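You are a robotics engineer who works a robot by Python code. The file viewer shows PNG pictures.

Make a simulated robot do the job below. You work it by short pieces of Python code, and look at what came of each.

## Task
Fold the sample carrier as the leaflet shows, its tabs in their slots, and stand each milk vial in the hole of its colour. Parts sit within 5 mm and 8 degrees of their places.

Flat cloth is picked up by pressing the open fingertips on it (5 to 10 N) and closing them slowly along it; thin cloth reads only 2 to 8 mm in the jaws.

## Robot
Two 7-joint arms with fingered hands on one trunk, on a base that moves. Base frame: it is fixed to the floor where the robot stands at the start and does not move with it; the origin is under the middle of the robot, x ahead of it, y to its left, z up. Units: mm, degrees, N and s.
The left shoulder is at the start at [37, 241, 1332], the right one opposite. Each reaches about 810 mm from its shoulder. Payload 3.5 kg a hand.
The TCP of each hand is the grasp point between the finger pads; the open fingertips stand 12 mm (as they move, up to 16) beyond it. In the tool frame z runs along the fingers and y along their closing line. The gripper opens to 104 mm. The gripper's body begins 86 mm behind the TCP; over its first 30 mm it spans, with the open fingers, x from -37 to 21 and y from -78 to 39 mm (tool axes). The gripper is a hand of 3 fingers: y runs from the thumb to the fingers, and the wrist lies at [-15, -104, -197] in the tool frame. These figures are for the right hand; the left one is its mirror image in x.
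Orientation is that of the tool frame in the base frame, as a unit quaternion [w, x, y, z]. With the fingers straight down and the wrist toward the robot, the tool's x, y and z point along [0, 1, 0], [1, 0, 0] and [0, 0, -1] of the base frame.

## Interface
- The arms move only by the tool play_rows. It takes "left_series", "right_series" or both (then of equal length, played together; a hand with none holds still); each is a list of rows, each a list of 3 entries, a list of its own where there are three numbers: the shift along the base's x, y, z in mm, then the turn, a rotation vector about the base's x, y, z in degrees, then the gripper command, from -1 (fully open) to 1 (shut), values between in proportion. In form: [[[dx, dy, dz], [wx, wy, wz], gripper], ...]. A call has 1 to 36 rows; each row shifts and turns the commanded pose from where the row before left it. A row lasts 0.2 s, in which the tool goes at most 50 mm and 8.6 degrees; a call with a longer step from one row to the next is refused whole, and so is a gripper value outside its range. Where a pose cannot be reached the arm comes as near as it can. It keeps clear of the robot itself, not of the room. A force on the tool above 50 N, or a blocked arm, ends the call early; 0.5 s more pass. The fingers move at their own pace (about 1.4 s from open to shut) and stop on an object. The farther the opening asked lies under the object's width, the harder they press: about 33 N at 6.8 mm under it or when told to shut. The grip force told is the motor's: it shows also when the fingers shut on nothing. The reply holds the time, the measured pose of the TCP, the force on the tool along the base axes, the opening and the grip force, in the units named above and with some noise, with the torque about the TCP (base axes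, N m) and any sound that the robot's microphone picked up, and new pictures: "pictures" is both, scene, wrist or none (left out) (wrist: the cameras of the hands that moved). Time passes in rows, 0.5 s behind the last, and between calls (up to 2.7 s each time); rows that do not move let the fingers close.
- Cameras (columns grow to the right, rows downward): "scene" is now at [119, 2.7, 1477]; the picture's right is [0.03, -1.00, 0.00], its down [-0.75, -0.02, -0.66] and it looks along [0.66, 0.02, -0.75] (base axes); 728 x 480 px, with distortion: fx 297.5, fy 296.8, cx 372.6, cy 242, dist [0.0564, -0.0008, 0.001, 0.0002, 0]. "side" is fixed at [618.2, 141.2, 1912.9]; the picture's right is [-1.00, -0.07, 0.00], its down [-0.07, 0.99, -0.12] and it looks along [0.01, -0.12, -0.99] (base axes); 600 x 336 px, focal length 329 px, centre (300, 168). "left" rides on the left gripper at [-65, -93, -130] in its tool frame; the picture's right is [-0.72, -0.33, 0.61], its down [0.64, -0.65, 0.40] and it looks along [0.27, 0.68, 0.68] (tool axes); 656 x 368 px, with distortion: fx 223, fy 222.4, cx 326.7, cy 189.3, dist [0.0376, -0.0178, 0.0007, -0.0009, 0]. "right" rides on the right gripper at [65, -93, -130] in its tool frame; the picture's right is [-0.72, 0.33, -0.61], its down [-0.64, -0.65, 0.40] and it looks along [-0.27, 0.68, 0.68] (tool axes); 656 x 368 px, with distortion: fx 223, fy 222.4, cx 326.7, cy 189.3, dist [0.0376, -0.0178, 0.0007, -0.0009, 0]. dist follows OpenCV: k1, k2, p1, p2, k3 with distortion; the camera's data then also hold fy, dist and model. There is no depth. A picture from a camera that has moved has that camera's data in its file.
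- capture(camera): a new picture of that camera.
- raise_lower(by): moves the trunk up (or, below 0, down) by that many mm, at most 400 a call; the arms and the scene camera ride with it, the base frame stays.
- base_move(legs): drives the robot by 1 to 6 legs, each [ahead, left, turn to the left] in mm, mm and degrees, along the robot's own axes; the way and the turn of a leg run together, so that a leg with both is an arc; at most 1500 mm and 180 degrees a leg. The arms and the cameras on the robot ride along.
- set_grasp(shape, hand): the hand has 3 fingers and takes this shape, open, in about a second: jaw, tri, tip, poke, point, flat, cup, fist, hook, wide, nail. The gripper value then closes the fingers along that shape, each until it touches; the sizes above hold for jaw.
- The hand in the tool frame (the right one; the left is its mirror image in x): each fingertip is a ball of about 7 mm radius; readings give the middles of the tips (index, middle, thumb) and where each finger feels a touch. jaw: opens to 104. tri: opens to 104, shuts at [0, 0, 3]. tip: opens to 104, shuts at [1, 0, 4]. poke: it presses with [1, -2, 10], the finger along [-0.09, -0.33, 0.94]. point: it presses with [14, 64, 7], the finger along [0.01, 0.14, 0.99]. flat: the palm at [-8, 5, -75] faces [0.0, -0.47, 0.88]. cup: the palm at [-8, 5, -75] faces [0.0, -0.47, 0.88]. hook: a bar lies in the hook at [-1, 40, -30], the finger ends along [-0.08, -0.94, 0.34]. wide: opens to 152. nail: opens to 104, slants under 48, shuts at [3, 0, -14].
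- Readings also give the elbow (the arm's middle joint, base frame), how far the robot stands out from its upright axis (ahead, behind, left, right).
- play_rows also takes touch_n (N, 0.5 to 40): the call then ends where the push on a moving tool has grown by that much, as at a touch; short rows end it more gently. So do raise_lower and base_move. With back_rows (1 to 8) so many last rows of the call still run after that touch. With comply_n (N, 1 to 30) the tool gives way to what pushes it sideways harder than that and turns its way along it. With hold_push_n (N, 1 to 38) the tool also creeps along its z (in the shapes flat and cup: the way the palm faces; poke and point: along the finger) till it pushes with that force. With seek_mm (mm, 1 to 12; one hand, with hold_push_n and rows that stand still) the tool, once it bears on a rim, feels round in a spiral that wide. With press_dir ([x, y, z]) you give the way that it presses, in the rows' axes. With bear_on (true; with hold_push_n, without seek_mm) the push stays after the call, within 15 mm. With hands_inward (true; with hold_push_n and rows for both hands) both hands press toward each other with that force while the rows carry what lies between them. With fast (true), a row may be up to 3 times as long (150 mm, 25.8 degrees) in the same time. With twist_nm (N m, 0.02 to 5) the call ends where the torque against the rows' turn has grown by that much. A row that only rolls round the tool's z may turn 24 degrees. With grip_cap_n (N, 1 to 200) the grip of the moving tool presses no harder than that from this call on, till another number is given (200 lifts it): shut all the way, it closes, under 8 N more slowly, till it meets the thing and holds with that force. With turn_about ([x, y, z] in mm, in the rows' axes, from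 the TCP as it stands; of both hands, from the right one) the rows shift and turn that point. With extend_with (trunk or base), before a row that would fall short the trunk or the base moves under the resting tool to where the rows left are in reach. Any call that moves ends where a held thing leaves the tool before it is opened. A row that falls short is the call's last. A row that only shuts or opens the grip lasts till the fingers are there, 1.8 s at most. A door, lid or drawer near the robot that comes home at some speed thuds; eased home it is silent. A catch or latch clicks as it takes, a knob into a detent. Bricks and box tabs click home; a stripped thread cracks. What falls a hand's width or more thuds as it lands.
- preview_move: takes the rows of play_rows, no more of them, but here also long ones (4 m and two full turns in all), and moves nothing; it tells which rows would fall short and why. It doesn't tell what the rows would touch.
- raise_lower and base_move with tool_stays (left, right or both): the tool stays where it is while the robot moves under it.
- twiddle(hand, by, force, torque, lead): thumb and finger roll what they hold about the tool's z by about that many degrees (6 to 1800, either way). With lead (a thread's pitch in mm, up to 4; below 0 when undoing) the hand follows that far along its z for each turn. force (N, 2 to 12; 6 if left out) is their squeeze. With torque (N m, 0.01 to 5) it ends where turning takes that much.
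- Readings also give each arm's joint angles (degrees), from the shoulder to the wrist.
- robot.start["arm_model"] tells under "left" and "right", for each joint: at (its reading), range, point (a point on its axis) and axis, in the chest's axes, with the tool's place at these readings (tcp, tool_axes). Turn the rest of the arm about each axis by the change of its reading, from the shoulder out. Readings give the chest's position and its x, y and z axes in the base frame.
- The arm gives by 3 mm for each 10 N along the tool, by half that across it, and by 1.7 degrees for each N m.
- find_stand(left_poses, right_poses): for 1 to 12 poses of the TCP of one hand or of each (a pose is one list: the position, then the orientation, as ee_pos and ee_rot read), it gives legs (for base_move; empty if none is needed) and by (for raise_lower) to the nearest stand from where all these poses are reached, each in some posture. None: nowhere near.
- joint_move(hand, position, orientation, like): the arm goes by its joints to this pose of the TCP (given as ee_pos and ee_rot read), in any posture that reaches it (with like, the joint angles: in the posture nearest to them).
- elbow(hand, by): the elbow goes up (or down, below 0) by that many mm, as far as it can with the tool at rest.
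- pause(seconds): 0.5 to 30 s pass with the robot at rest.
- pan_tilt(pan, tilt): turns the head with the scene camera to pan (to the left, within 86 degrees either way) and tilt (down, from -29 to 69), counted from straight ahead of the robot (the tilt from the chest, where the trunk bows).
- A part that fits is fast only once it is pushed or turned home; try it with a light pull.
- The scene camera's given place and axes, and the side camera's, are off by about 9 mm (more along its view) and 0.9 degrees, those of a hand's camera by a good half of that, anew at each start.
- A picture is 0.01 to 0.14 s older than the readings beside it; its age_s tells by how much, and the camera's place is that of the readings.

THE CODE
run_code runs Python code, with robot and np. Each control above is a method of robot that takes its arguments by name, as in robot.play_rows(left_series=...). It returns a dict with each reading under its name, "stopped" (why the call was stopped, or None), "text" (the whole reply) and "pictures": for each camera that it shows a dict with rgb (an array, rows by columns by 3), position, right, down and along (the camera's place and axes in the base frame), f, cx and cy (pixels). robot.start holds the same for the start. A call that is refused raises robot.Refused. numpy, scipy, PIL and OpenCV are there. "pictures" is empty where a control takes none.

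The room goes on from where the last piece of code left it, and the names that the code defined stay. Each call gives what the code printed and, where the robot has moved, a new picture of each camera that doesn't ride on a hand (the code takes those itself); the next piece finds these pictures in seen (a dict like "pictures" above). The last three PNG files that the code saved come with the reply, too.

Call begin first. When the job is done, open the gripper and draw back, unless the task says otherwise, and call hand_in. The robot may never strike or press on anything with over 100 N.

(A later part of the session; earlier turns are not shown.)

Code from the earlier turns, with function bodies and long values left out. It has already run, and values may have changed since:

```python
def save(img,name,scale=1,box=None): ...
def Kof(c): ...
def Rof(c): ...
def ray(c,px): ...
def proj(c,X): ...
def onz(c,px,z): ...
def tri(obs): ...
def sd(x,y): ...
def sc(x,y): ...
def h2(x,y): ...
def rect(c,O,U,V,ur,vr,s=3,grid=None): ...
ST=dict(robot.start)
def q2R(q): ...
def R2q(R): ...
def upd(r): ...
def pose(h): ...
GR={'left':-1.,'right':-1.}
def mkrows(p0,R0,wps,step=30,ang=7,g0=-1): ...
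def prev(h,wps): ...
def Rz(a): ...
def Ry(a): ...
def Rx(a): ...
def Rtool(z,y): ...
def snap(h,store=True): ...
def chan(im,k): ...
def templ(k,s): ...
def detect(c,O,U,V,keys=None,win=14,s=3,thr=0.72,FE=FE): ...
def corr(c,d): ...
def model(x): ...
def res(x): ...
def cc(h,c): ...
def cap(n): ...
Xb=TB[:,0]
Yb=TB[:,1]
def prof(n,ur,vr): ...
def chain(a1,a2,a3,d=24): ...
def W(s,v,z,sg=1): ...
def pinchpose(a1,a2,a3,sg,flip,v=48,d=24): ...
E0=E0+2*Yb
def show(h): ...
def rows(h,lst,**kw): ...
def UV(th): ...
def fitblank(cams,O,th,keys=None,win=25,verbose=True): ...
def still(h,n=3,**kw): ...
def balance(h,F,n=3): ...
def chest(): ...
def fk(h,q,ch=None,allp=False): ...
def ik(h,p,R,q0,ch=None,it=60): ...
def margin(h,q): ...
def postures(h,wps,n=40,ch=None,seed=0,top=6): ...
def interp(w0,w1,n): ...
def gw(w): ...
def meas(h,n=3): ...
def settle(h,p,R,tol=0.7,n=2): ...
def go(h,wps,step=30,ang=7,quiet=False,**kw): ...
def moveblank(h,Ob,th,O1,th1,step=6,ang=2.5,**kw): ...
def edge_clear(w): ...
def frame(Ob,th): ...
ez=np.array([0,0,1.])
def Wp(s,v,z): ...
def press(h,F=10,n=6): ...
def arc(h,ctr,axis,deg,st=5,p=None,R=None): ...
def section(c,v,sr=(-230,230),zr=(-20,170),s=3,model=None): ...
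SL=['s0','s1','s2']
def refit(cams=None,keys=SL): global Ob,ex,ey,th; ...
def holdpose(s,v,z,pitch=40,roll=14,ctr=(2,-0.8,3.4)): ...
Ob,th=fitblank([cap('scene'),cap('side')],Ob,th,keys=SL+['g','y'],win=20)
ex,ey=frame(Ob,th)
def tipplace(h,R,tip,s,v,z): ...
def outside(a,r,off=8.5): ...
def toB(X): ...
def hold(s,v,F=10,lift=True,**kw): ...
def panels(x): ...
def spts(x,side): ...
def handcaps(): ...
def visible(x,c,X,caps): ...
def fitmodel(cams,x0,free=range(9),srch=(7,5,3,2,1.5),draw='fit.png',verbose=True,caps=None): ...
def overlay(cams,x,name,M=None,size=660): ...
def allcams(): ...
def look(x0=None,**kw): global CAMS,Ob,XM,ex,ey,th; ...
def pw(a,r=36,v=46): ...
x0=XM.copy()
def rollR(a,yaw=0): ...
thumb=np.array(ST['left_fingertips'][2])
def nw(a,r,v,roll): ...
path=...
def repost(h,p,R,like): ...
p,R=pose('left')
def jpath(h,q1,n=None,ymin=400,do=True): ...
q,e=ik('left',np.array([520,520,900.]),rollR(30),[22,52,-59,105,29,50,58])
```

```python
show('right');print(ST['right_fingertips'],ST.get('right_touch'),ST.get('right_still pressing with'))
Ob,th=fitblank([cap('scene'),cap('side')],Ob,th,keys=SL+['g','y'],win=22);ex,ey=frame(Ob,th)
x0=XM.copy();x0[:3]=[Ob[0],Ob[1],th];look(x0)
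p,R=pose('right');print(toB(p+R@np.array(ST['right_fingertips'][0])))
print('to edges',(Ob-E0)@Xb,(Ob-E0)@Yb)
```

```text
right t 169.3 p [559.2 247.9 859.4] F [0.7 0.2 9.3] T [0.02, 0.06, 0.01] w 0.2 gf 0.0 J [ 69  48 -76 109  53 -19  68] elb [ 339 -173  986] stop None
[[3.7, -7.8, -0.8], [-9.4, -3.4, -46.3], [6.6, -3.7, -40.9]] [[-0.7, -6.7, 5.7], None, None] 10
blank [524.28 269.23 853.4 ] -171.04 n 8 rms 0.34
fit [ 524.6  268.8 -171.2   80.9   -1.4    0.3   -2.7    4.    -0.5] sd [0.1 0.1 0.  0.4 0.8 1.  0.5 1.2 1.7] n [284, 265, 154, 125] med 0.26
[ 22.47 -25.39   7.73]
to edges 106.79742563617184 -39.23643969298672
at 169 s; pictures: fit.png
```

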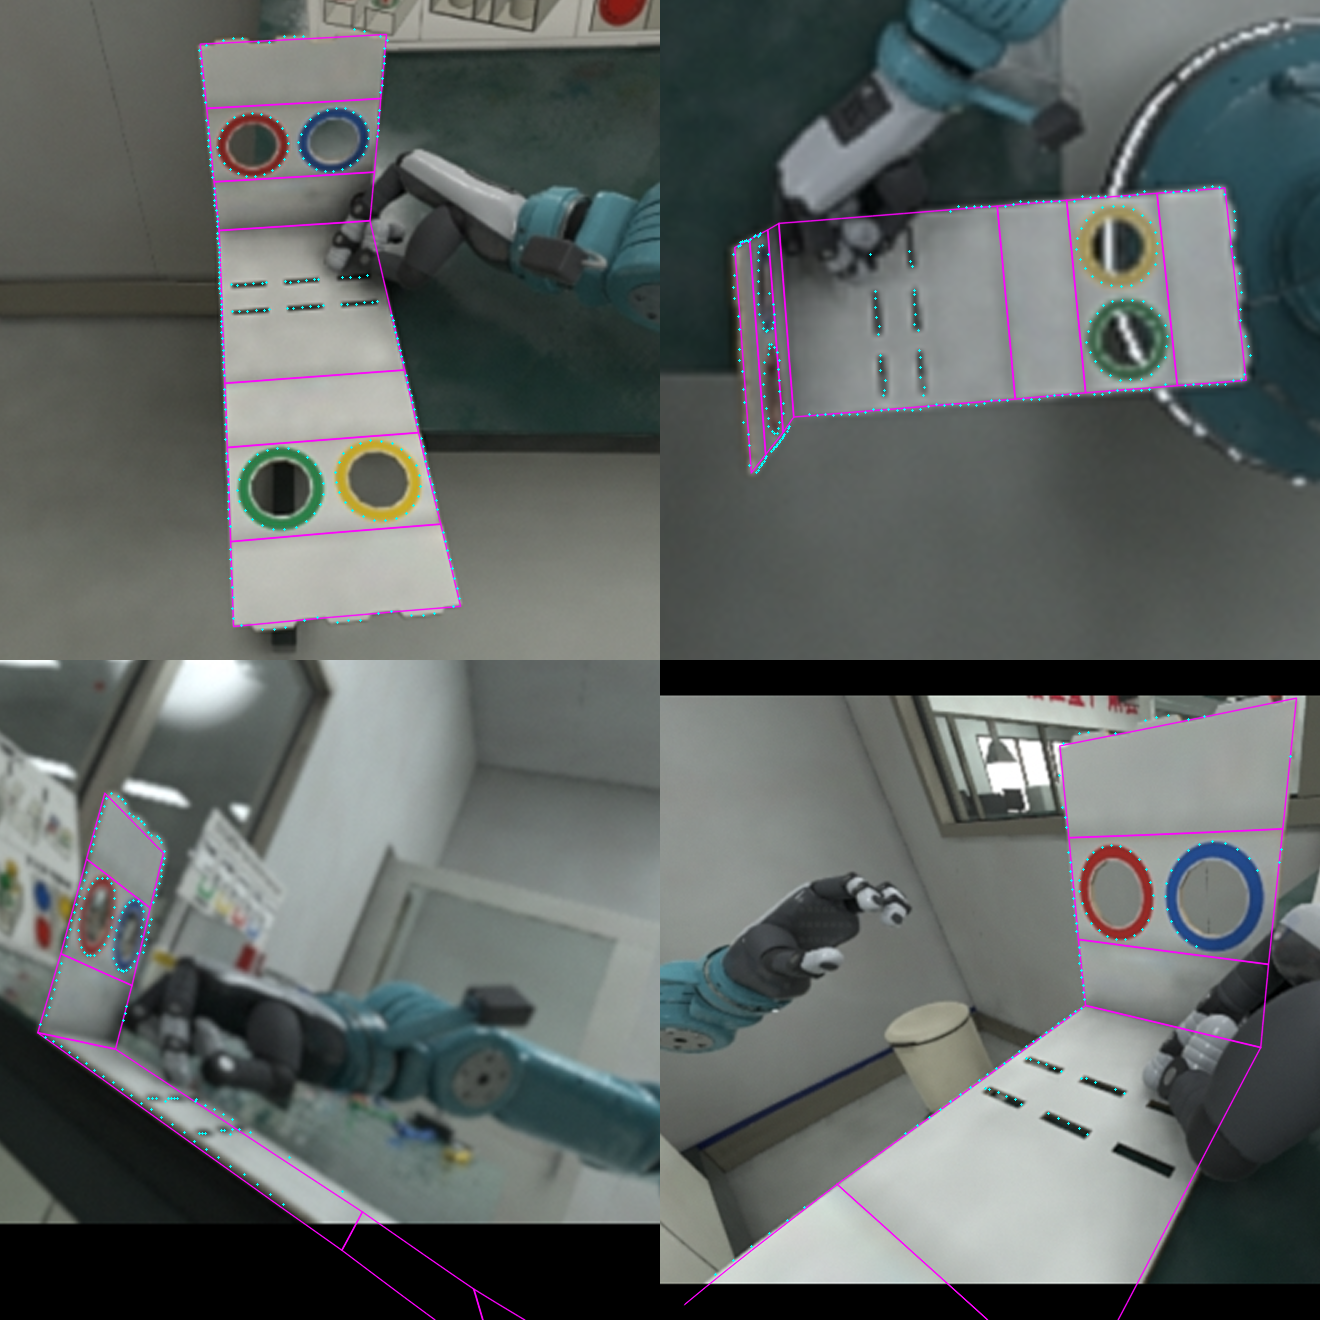

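```python
p,R=pose('right')
go('right',[(p+[0,0,15],R),(p+[0,0,50]-75*ey-20*ex,R)],step=15)
upd(robot.set_grasp(shape='jaw',hand='right'));GR['right']=-1
rows('right',[[[0,0,0],[0,0,0],1]]*3)
print(ST['right_fingertips'])
Ob,th=fitblank([cap('scene'),cap('side')],Ob,th,keys=SL+['g','y'],win=15);ex,ey=frame(Ob,th)
def holdpose(s,v,z,pitch=42,roll=0):
    a=np.radians(pitch);R=Rtool(np.cos(a)*ey-np.sin(a)*ez,ex)@Rz(-roll)
    return Wp(s,v,z+7)-R@np.array(ST['right_fingertips'][1]),R
def hold(s,v,F=10,lift=True,z0=0,**kw):
    p,R=pose('right')
    ph,Rh=holdpose(s,v,z0+9,**kw)
    go('right',([(p+[0,0,9],R)] if lift else [])+[(ph,Rh)],step=10,ang=4,quiet=True)
    ph,Rh=holdpose(s,v,z0+3,**kw);go('right',[(ph,Rh)],step=5,quiet=True)
    press('right',F,8);hs()
def hs():
    p,R=pose('right');print('holder at',toB(p+R@np.array(ST['right_fingertips'][1])).round(1),ST['right_fingertips'],np.array(ST['right_force']).round(1))
hold(24,-25,lift=False)
x0=XM.copy();x0[:3]=[Ob[0],Ob[1],th];look(x0)
```

```text
right t 171.2 p [549.1 170.9 902.5] F [-0.3  0.4 -0.6] T [0.01, 0.0, 0.02] w 0.2 gf 0.0 J [ 80  64 -84 116  84 -16  44] elb [ 302 -234 1042] stop None
right t 176.7 p [548.9 170.6 902.6] F [ 0.5 -0.5  0.3] T [-0.01, 0.02, 0.01] w 0.2 gf 33.2 J [ 80  64 -83 116  85 -16  44] elb [ 302 -234 1042] stop None
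[[6.4, 3.3, 4.7], [-7.7, -0.1, 2.9], [1.3, -1.9, 1.6]]
blank [524.33 269.29 853.4 ] -171.01 n 10 rms 0.31
right t 182.3 p [552.4 256.9 870.5] F [1.  3.3 9.5] T [-0.03, 0.0, 0.0] w 0.2 gf 32.8 J [ 73  46 -76 115  45 -36  90] elb [ 351 -169  996] stop None
holder at [ 26.  -22.5   6.8] [[5.7, -2.1, 2.4], [-11.6, 0.1, 2.5], [-1.9, 4.8, -1.6]] [1.  3.3 9.5]
fit [ 523.3  266.9 -170.5   80.4   -0.7   -1.2   -0.4    0.     3.5] sd [0.1 0.1 0.  0.4 0.7 0.9 0.8 1.6 1.7] n [275, 257, 167, 66] med 0.25
at 183 s; pictures: scene, side, fit.png
```

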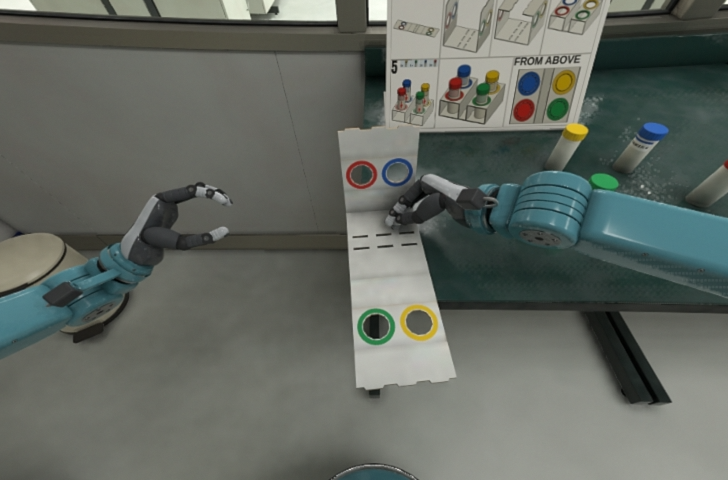

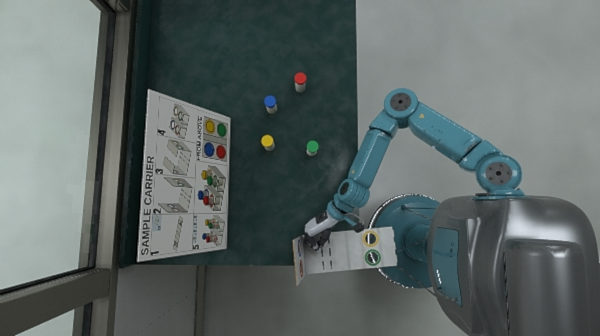

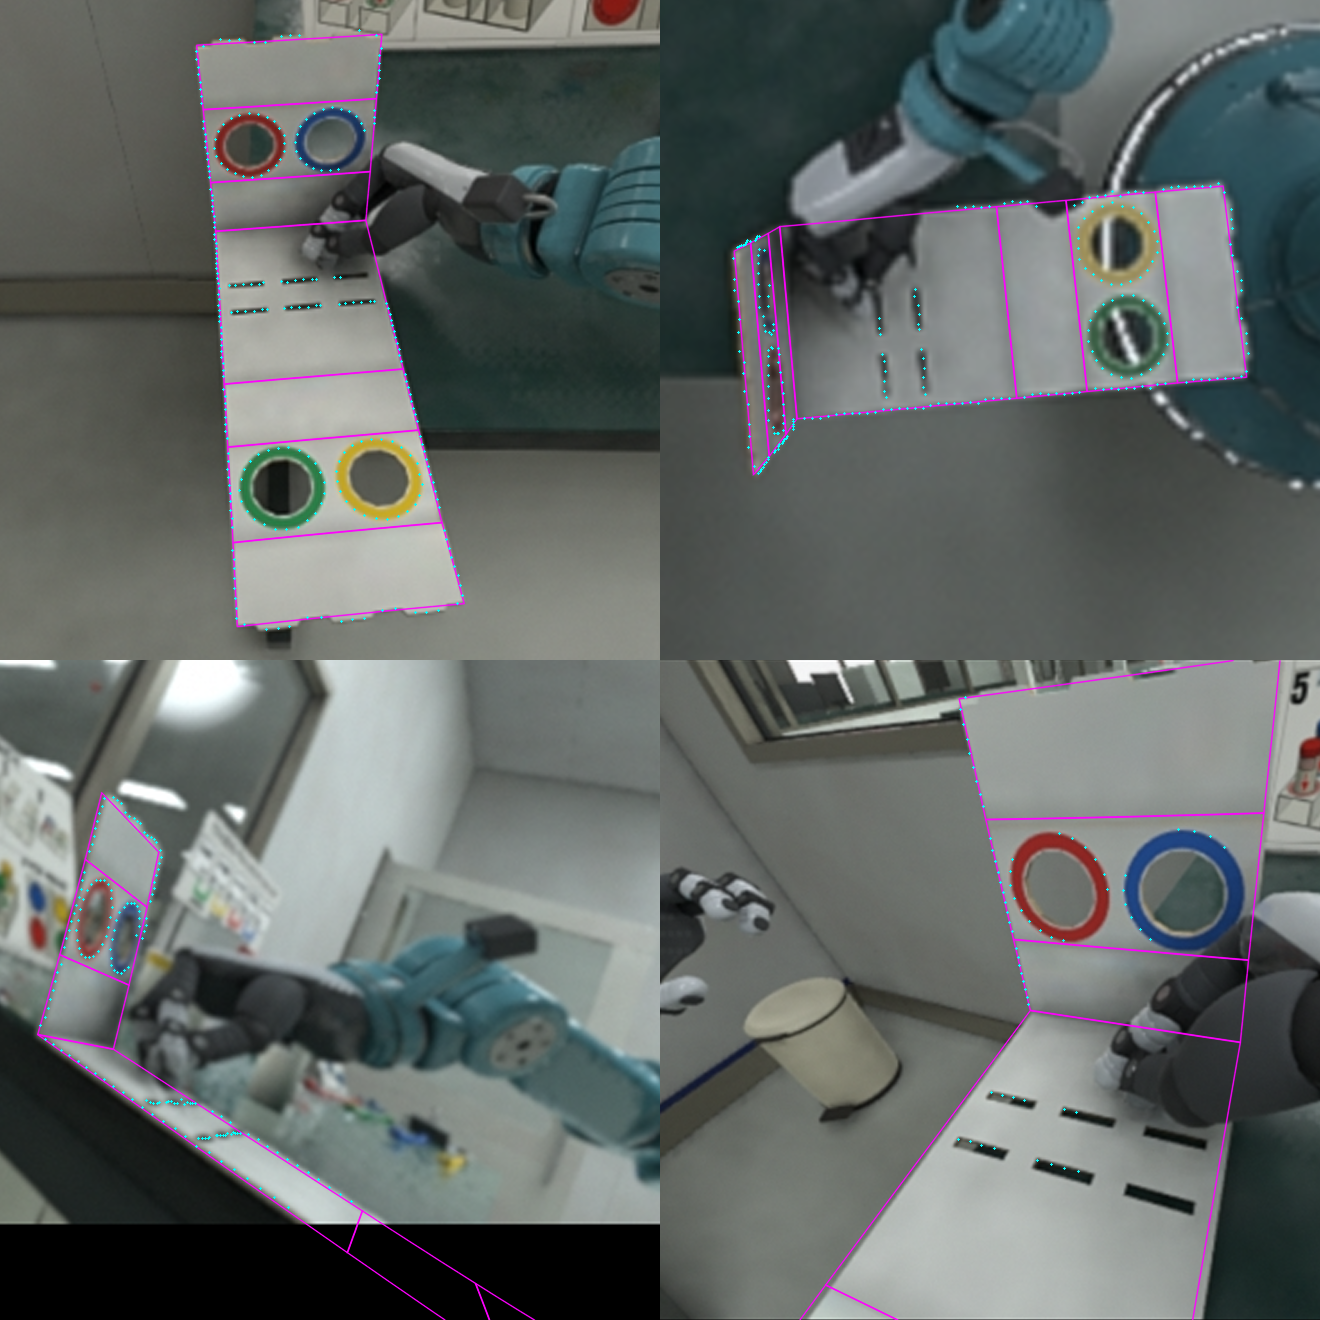

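```python
p,R=pose('right')
go('right',[(p+[0,0,15],R),(p+[0,0,60]-95*ey-64*ex,R)],step=15)
rows('right',[[[0,0,0],[0,0,0],0]]*2)
upd(robot.set_grasp(shape='point',hand='right'));GR['right']=-1
still('right',4)
print(ST['right_fingertips'])
Ob,th=fitblank([cap('scene'),cap('side')],Ob,th,keys=SL+['g','y'],win=15);ex,ey=frame(Ob,th)
HT=np.array(ST['right_fingertips'][0])
def holdpose(s,v,z,pitch=38,roll=0,yaw=0):
    a=np.radians(pitch);R=Rz(yaw)@Rtool(np.cos(a)*ey-np.sin(a)*ez,ex)@Rz(-roll)
    return Wp(s,v,z+7)-R@HT,R
def hs():
    p,R=pose('right');print('holder at',toB(p+R@np.array(ST['right_fingertips'][0])).round(1),ST['right_fingertips'][0],np.array(ST['right_force']).round(1),'cam',toB(p+R@[65,-93,-130]).round())
ph,Rh=holdpose(24,-25,0)
print([toB(ph+Rh@np.array(f)).round() for f in ST['right_fingertips']],toB(ph+Rh@[65,-93,-130]),toB(ph+Rh@[-15,-104,-197]))
print(prev('right',[(ph+[0,0,10],Rh),(ph,Rh)]))
save(cap('scene')['rgb'],'b.png',4,(300,100,620,300))
```

```text
right t 186.1 p [503.9 150.8 924.1] F [-0.4  1.   0.7] T [0.03, -0.02, 0.04] w 0.2 gf 33.1 J [ 77  72 -74 131  65 -32  77] elb [ 267 -251 1056] stop None
right t 187.6 p [503.9 151.  924.2] F [-1.7 -0.3  0.2] T [0.02, 0.02, -0.04] w 49.6 gf 0.1 J [ 77  72 -74 131  65 -32  77] elb [ 267 -251 1056] stop None
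right t 190.2 p [503.9 151.  924.2] F [-0.4  0.4 -0.3] T [0.0, -0.02, 0.0] w 0.0 gf 0.0 J [ 77  72 -74 131  65 -32  77] elb [ 267 -251 1056] stop None
[[14.5, 62.8, 0.1], [-9.0, -7.6, -57.5], [17.7, 31.5, -26.4]]
blank [523.96 268.31 853.4 ] -170.57 n 10 rms 0.3
[array([ 24., -25.,   7.]), array([-46., -85.,  24.]), array([ -7., -44.,  26.])] [-131.8   -96.43  126.89] [-142.8  -198.48  105.1 ]
every row is in reach
right fingertips at the last pose, as now bent (base frame): [[552.0, 247.0, 858.0], [492.0, 178.0, 876.0], [523.0, 224.0, 878.0]]
at 190 s; pictures: scene, side, b.png
```

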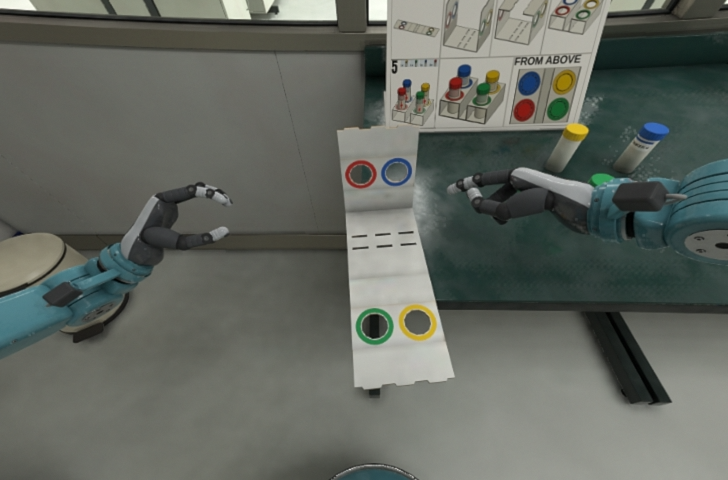

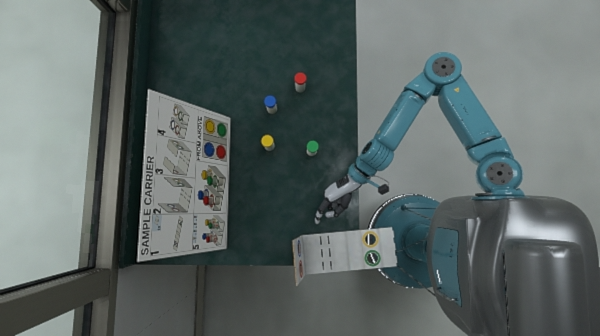

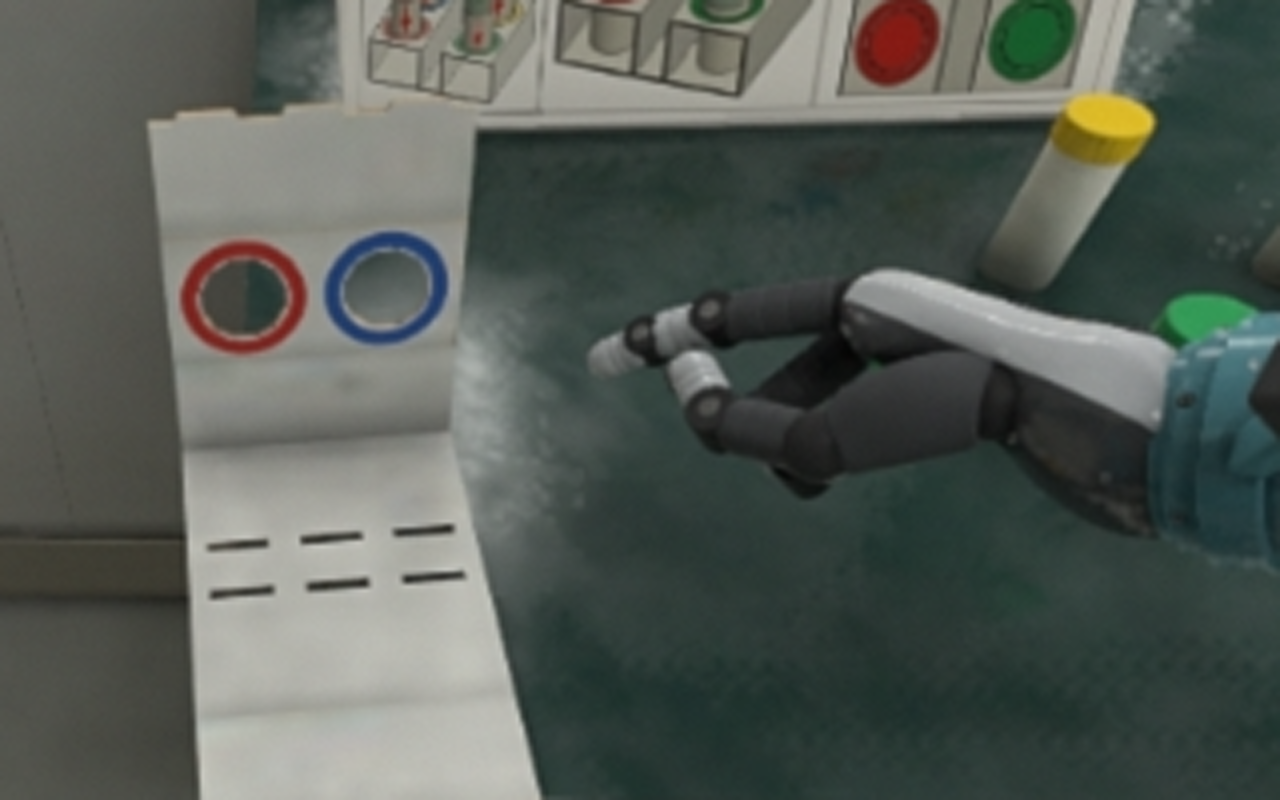

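```python
HK=dict(pitch=43,roll=-12,yaw=20)
ph,Rh=holdpose(24,-25,0,**HK)
print([toB(ph+Rh@np.array(f)).round() for f in ST['right_fingertips']],'pip',toB(ph+Rh@[-12,-5,-25]),'cam',toB(ph+Rh@[65,-93,-130]),'wrist',ph+Rh@[-15,-104,-197],'mcp',toB(ph+Rh@[12,30,-68]))
print(prev('right',[(ph+[0,0,10],Rh),(ph,Rh)]))
go('right',[(ph+[0,0,30]-20*ey,Rh)],step=15,ang=5)
hold(24,-25,lift=False,**HK);print(ST.get('right_touch'))
x0=XM.copy();x0[:3]=[Ob[0],Ob[1],th];look(x0)
```

```text
[array([ 24., -25.,   7.]), array([-29., -95.,  40.]), array([  0., -47.,  32.])] pip [-34.46 -74.39  15.47] cam [ -95.87 -110.53  155.54] wrist [473.15  42.32 999.08] mcp [  9.38 -80.15  56.64]
every row is in reach
right fingertips at the last pose, as now bent (base frame): [[552.0, 247.0, 858.0], [511.0, 170.0, 892.0], [531.0, 221.0, 885.0]]
right t 191.6 p [497.8 195.8 887.3] F [-0.3 -0.2  0.5] T [-0.02, 0.02, 0.01] w 0.0 gf 0.1 J [ 82  58 -80 118  86 -39  57] elb [ 323 -213 1041] stop None
right t 195.5 p [497.1 216.6 856.2] F [-1.1  2.  10.3] T [0.33, -0.58, 0.11] w 0.0 gf 0.1 J [ 78  55 -81 117  76 -34  61] elb [ 330 -202 1023] stop None
holder at [ 26.3 -24.    6.7] [15.3, 63.6, -1.2] [-1.1  2.  10.3] cam [ -98. -111.  150.]
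[[11.7, 70.2, 4.0], None, None]
fit [ 525.7  270.  -170.8   79.4    0.4   -0.7   -1.7    1.9    2.4] sd [0.1 0.1 0.  0.3 0.6 0.7 0.3 0.6 1. ] n [288, 291, 185, 184] med 0.24
at 196 s; pictures: scene, side, fit.png
```

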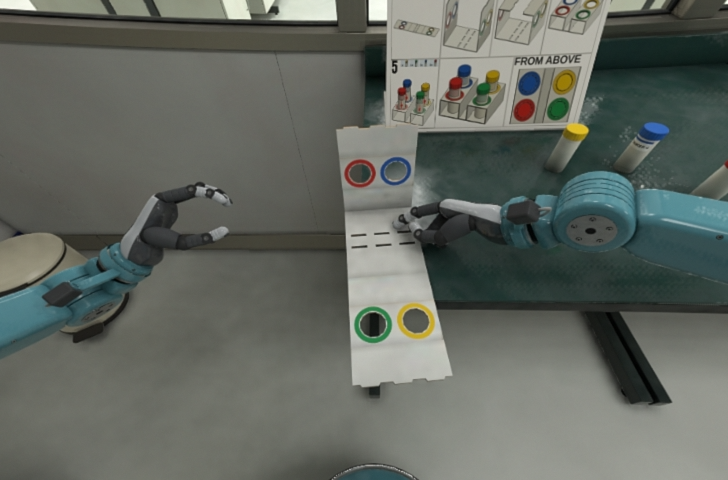

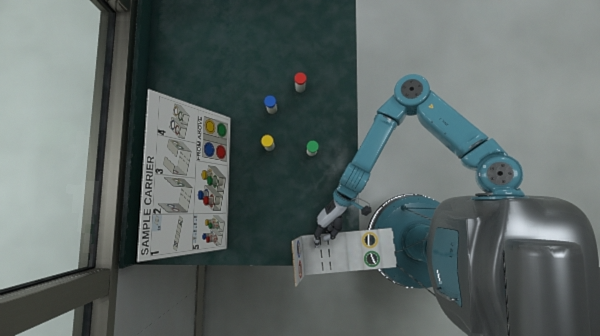

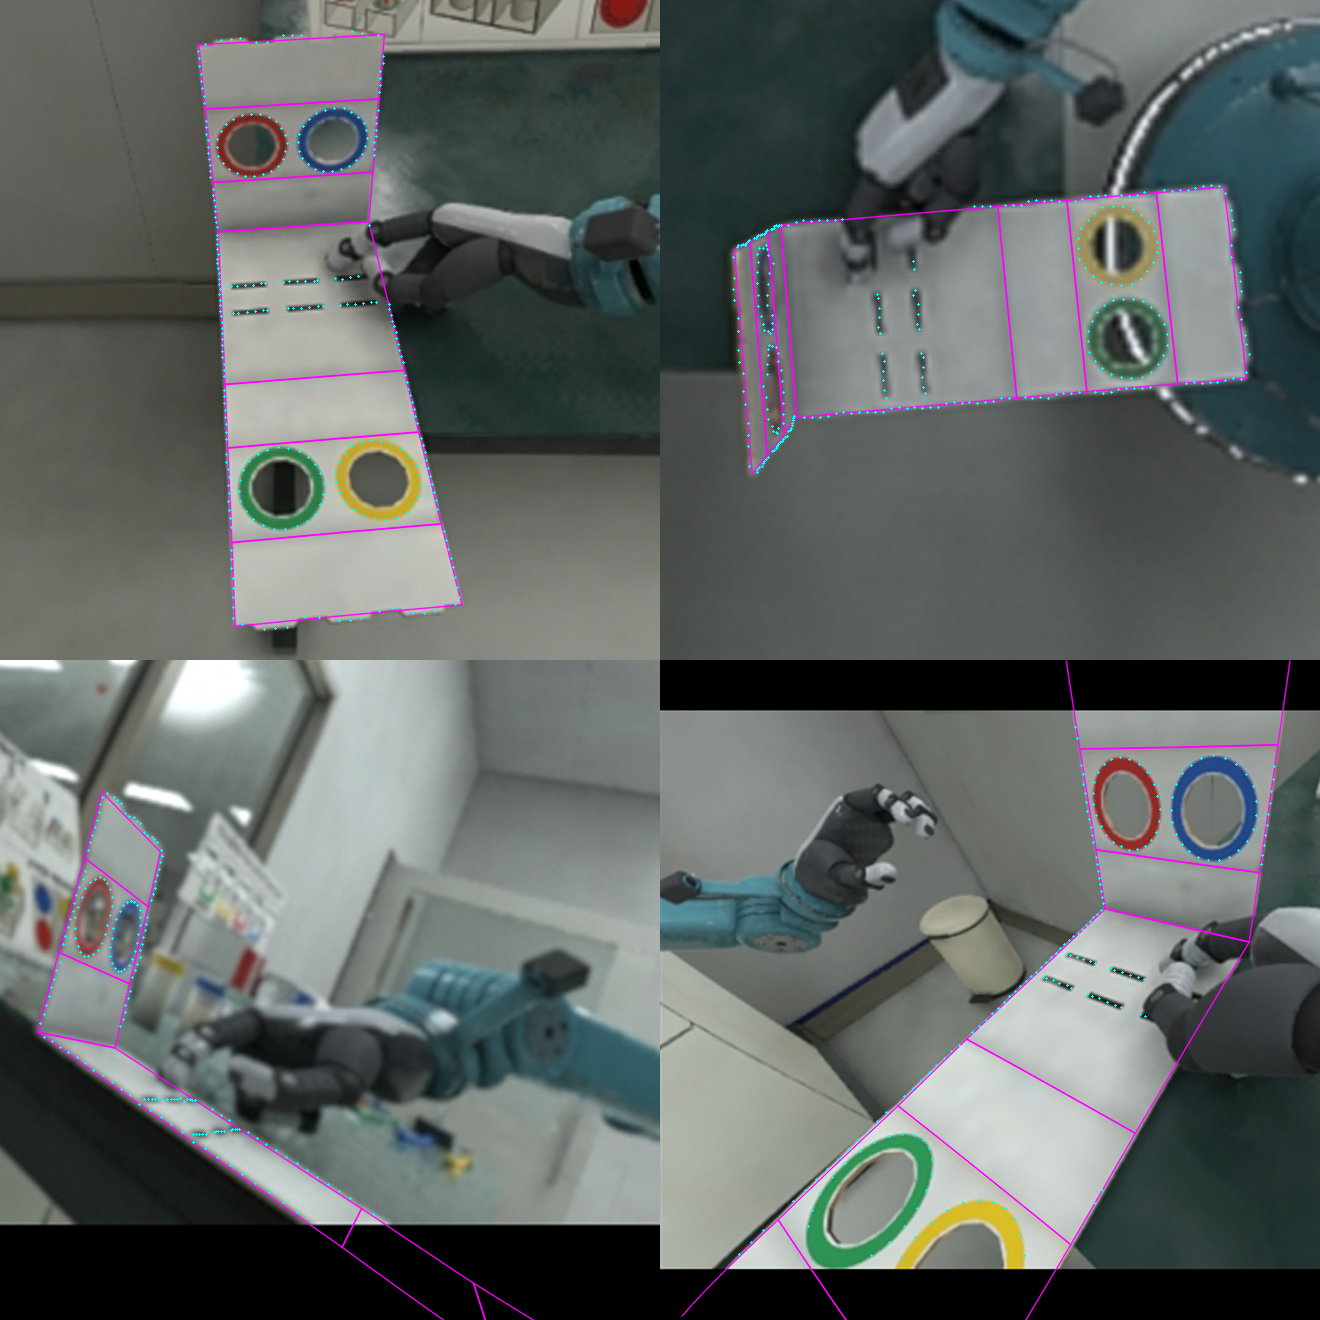

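```python
thumb=np.array(ST['left_fingertips'][2])
go('left',[nw(-8,64,110,45)],step=15,ang=4)
go('left',[nw(-8,64,75,45)],step=10)
go('left',[nw(-8,64,52,45)],step=5,touch_n=4)
hs()
go('left',[nw(0,63,52,45),nw(10,62,52,45),nw(25,55,52,42),nw(40,40,48,38),nw(60,38,47,28)],step=3,ang=3)
hs()
x0=XM.copy();x0[6:9]=[57,0,0];look(x0)
```

```text
left t 198.8 p [396.2 360.9 852.3] F [ 0.2  0.6 -0.2] T [-0.05, 0.02, 0.01] w 34.6 gf 0.0 J [ 19  52 -57 107  28  48  57] elb [129 719 896] stop None
left t 200.1 p [399.1 329.9 853. ] F [ 0.4 -0.2 -0.4] T [0.01, 0.0, -0.04] w 34.6 gf 0.1 J [ 20  47 -58 108  28  44  54] elb [134 705 878] stop None
left t 201.6 p [406.7 307.1 853. ] F [ 0.1  0.4 -0.1] T [0.0, -0.02, -0.01] w 34.6 gf 0.1 J [ 20  43 -58 107  28  41  53] elb [141 685 867] stop None
holder at [ 23.4 -26.5   6.4] [14.0, 62.1, 0.1] [-0.3  0.5 10.2] cam [-100. -113.  151.]
left t 207.0 p [440.7 306.1 891.6] F [-1.4  0.5 -0.1] T [0.0, -0.03, -0.04] w 33.1 gf 0.1 J [ 21  43 -51 117  41  21  58] elb [142 692 870] stop None
holder at [ 25.8 -27.3   6.3] [14.0, 63.1, -0.4] [2.7 2.  8.7] cam [ -98. -114.  151.]
fit [ 528.   270.3 -172.4   80.7   -1.1   -2.6   49.6    1.5   -4.3] sd [0.1 0.1 0.  0.4 0.8 1.  0.2 0.4 0.4] n [273, 280, 47, 204] med 0.25
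at 207 s; pictures: scene, side, fit.png
```

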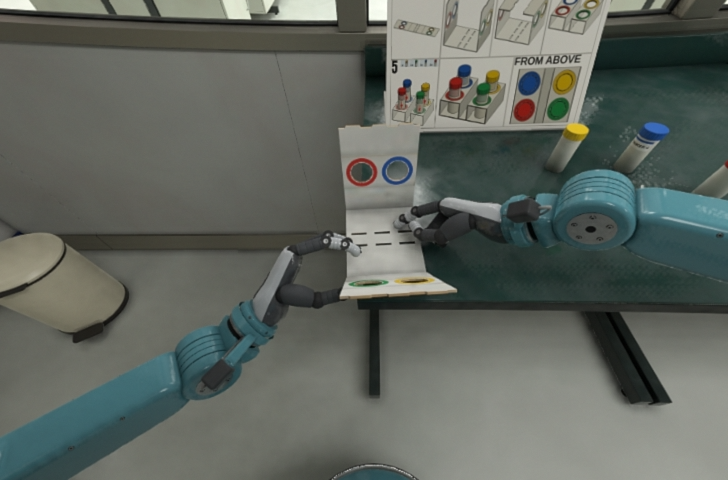

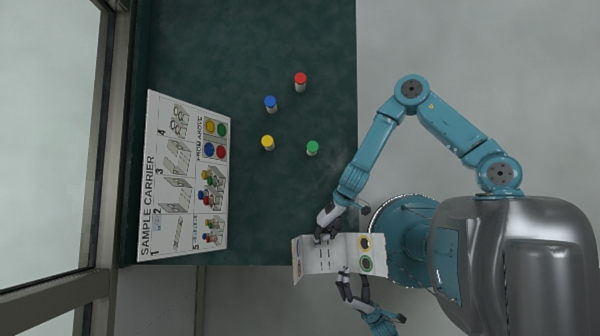

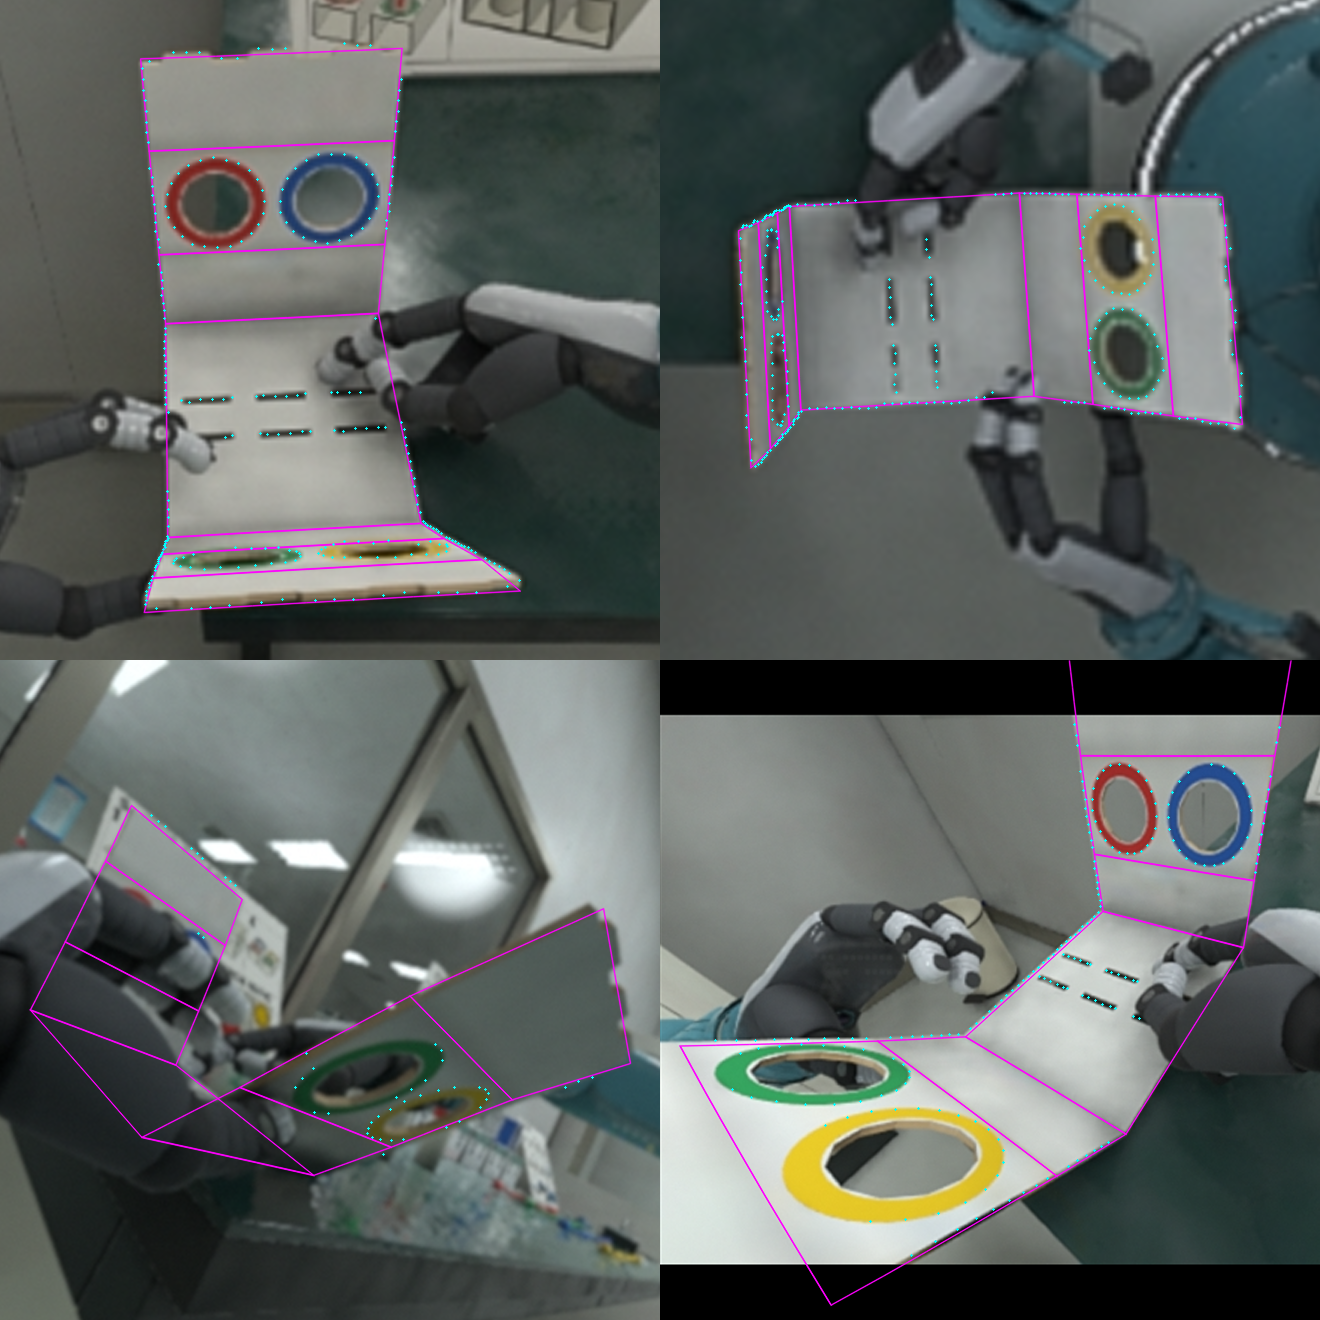

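```python
go('left',[nw(60,38,47,28),nw(70,38,47,22),nw(80,38,47,15),nw(90,38,47,8),nw(100,38,47,2)],step=3,ang=3)
x0=XM.copy();x0[6:9]=[95,0,0];look(x0,draw=None);hs()
go('left',[nw(110,38,47,-2),nw(120,38,47,-6)],step=3,ang=3)
x0=XM.copy();x0[6:9]=[XM[6]+20,0,0];look(x0);hs()
```

```text
left t 210.6 p [475.8 314.9 891.1] F [-2.3 -0.6 -0.2] T [0.0, -0.02, 0.0] w 34.7 gf 0.1 J [ 16  37 -34 122  54 -10  67] elb [127 670 854] stop None
fit [ 529.5  271.3 -174.9   80.9   -1.6   -2.7   93.6    1.8    0.6] sd [0.1 0.1 0.  0.3 0.7 1.  0.2 0.3 0.4] n [194, 165, 167, 187] med 0.25
holder at [ 23.  -26.9   4.5] [14.0, 62.6, -0.5] [2.8 0.5 9.4] cam [ -95. -122.  149.]
left t 212.5 p [493.3 317.3 886.6] F [-1.7 -1.1  0. ] T [-0.01, -0.01, -0.01] w 34.4 gf 0.1 J [ 22  40 -38 119  61 -13  71] elb [152 683 866] stop None
fit [ 529.8  271.9 -177.2   80.3   -0.2   -4.5  114.6    2.8   -0.2] sd [0.2 0.  0.  0.5 0.9 1.1 0.3 0.4 0.4] n [173, 234, 174, 148] med 0.25
holder at [ 20.9 -26.6   5.6] [14.2, 61.6, 0.5] [ 2.2  0.  11.4] cam [ -92. -126.  150.]
at 213 s; pictures: scene, side, fit.png
```

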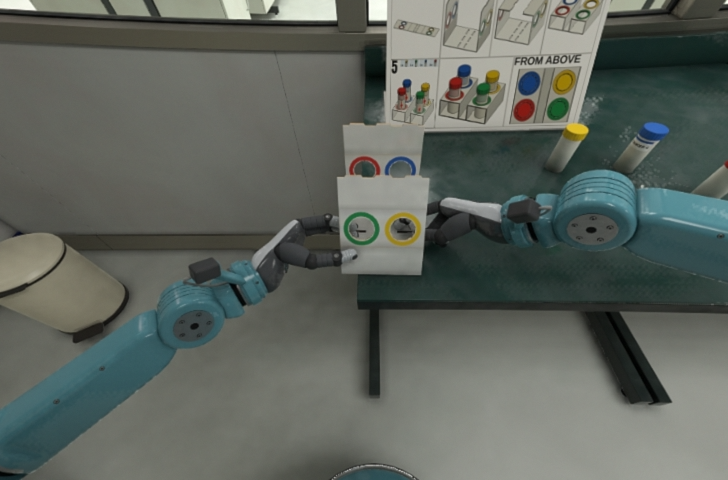

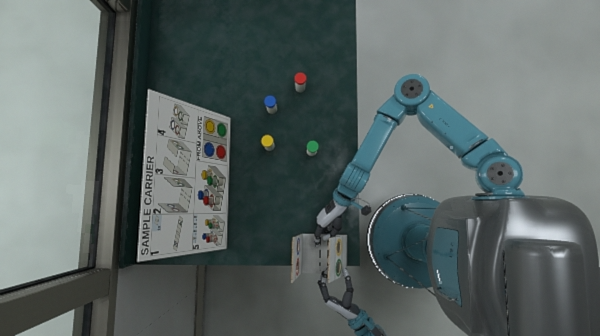

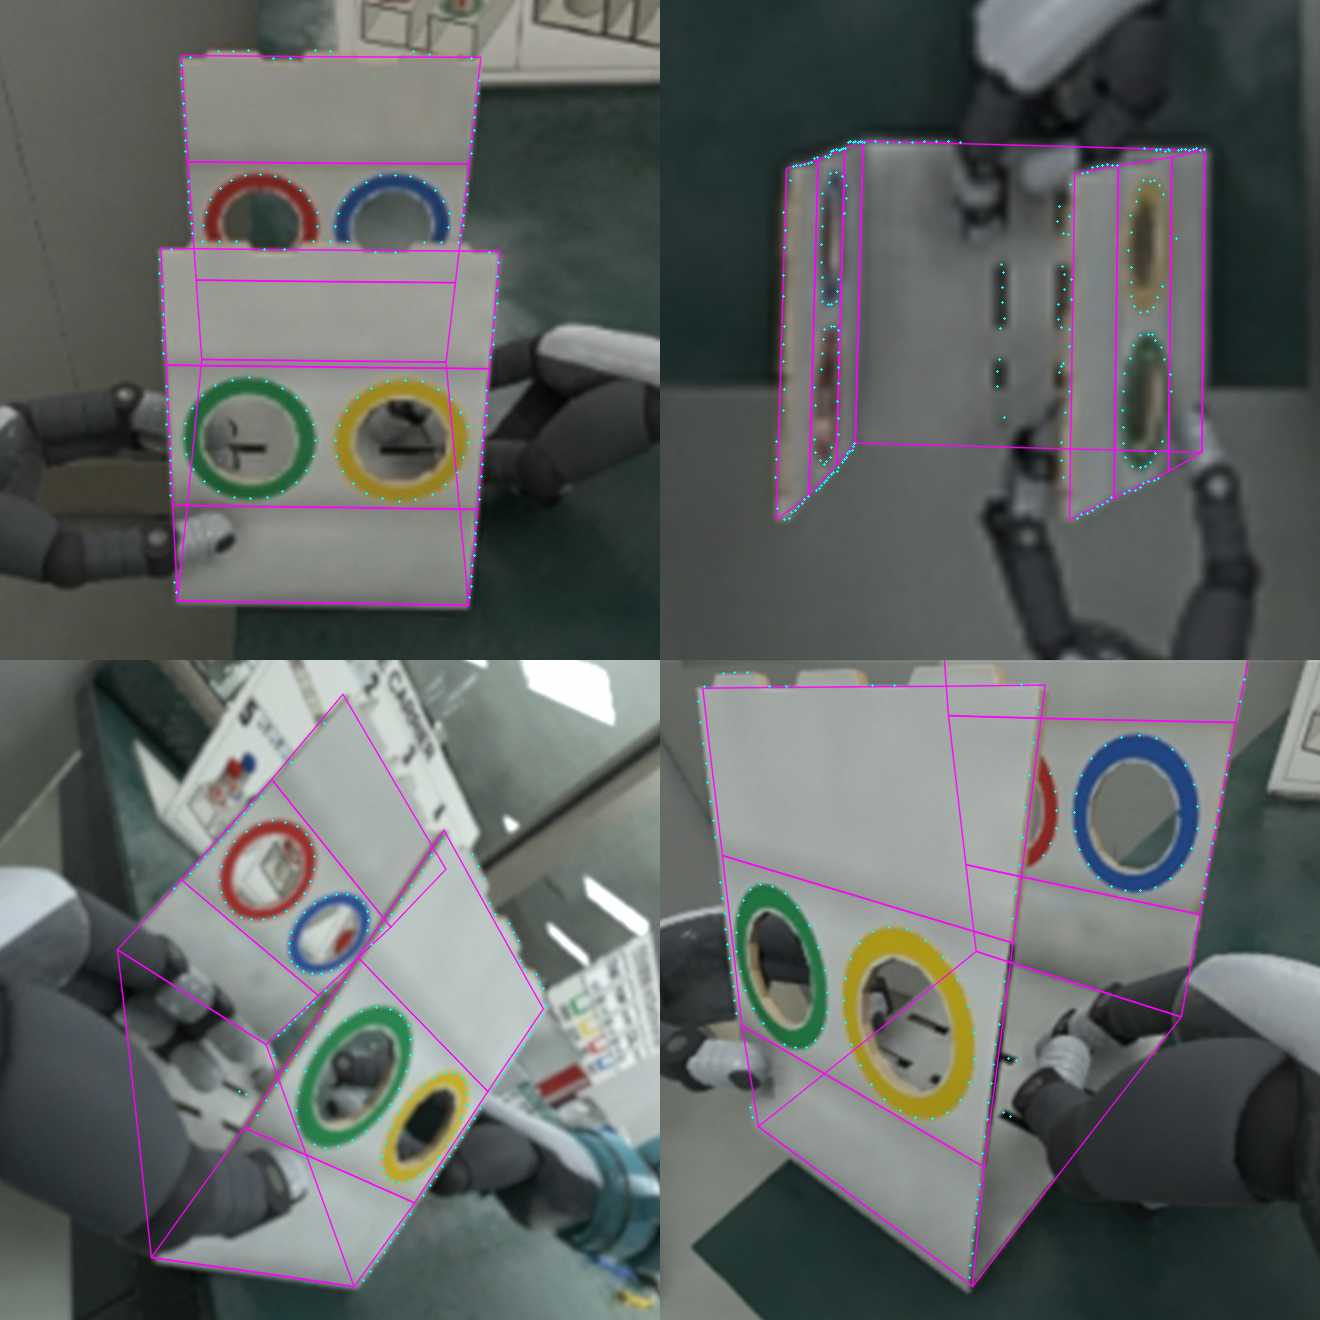

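```python
go('left',[nw(123,38,47,-7),nw(127,38,47,-8)],step=2,ang=3)
x0=XM.copy();x0[6]+=8;look(x0,draw=None)
go('left',[nw(a,38,47,r_) for a,r_ in((115,-4),(100,2),(85,8),(72,12))],step=4,ang=3)
upd(robot.pause(seconds=1))
x0=XM.copy();x0[6:9]=[85,0,0];look(x0);hs()
```

```text
left t 213.9 p [497.7 320.4 884.8] F [-2.6  0.2  0.5] T [0.01, -0.01, 0.0] w 32.7 gf 0.1 J [ 28  43 -43 117  71 -11  67] elb [172 696 879] stop None
fit [ 529.1  272.3 -178.6   78.1    1.4   -2.9  123.3   -1.     2.2] sd [0.1 0.1 0.  0.5 1.1 1.2 0.2 0.4 0.5] n [172, 225, 145, 145] med 0.26
left t 216.7 p [463.1 320.6 888.9] F [0.2 0.8 1.1] T [-0.02, -0.03, -0.01] w 32.7 gf 0.0 J [ 10  30 -24 116 111 -24  -1] elb [108 638 832] stop None
fit [ 529.4  272.7 -178.8   78.5    1.5   -3.9   84.    -0.5   -0.8] sd [0.2 0.1 0.  0.5 0.9 1.2 0.3 0.5 0.7] n [192, 276, 132, 130] med 0.25
holder at [ 22.4 -26.4   5.4] [14.1, 62.2, 0.4] [ 1.2  0.  11. ] cam [ -87. -130.  150.]
at 218 s; pictures: scene, side, fit.png
```

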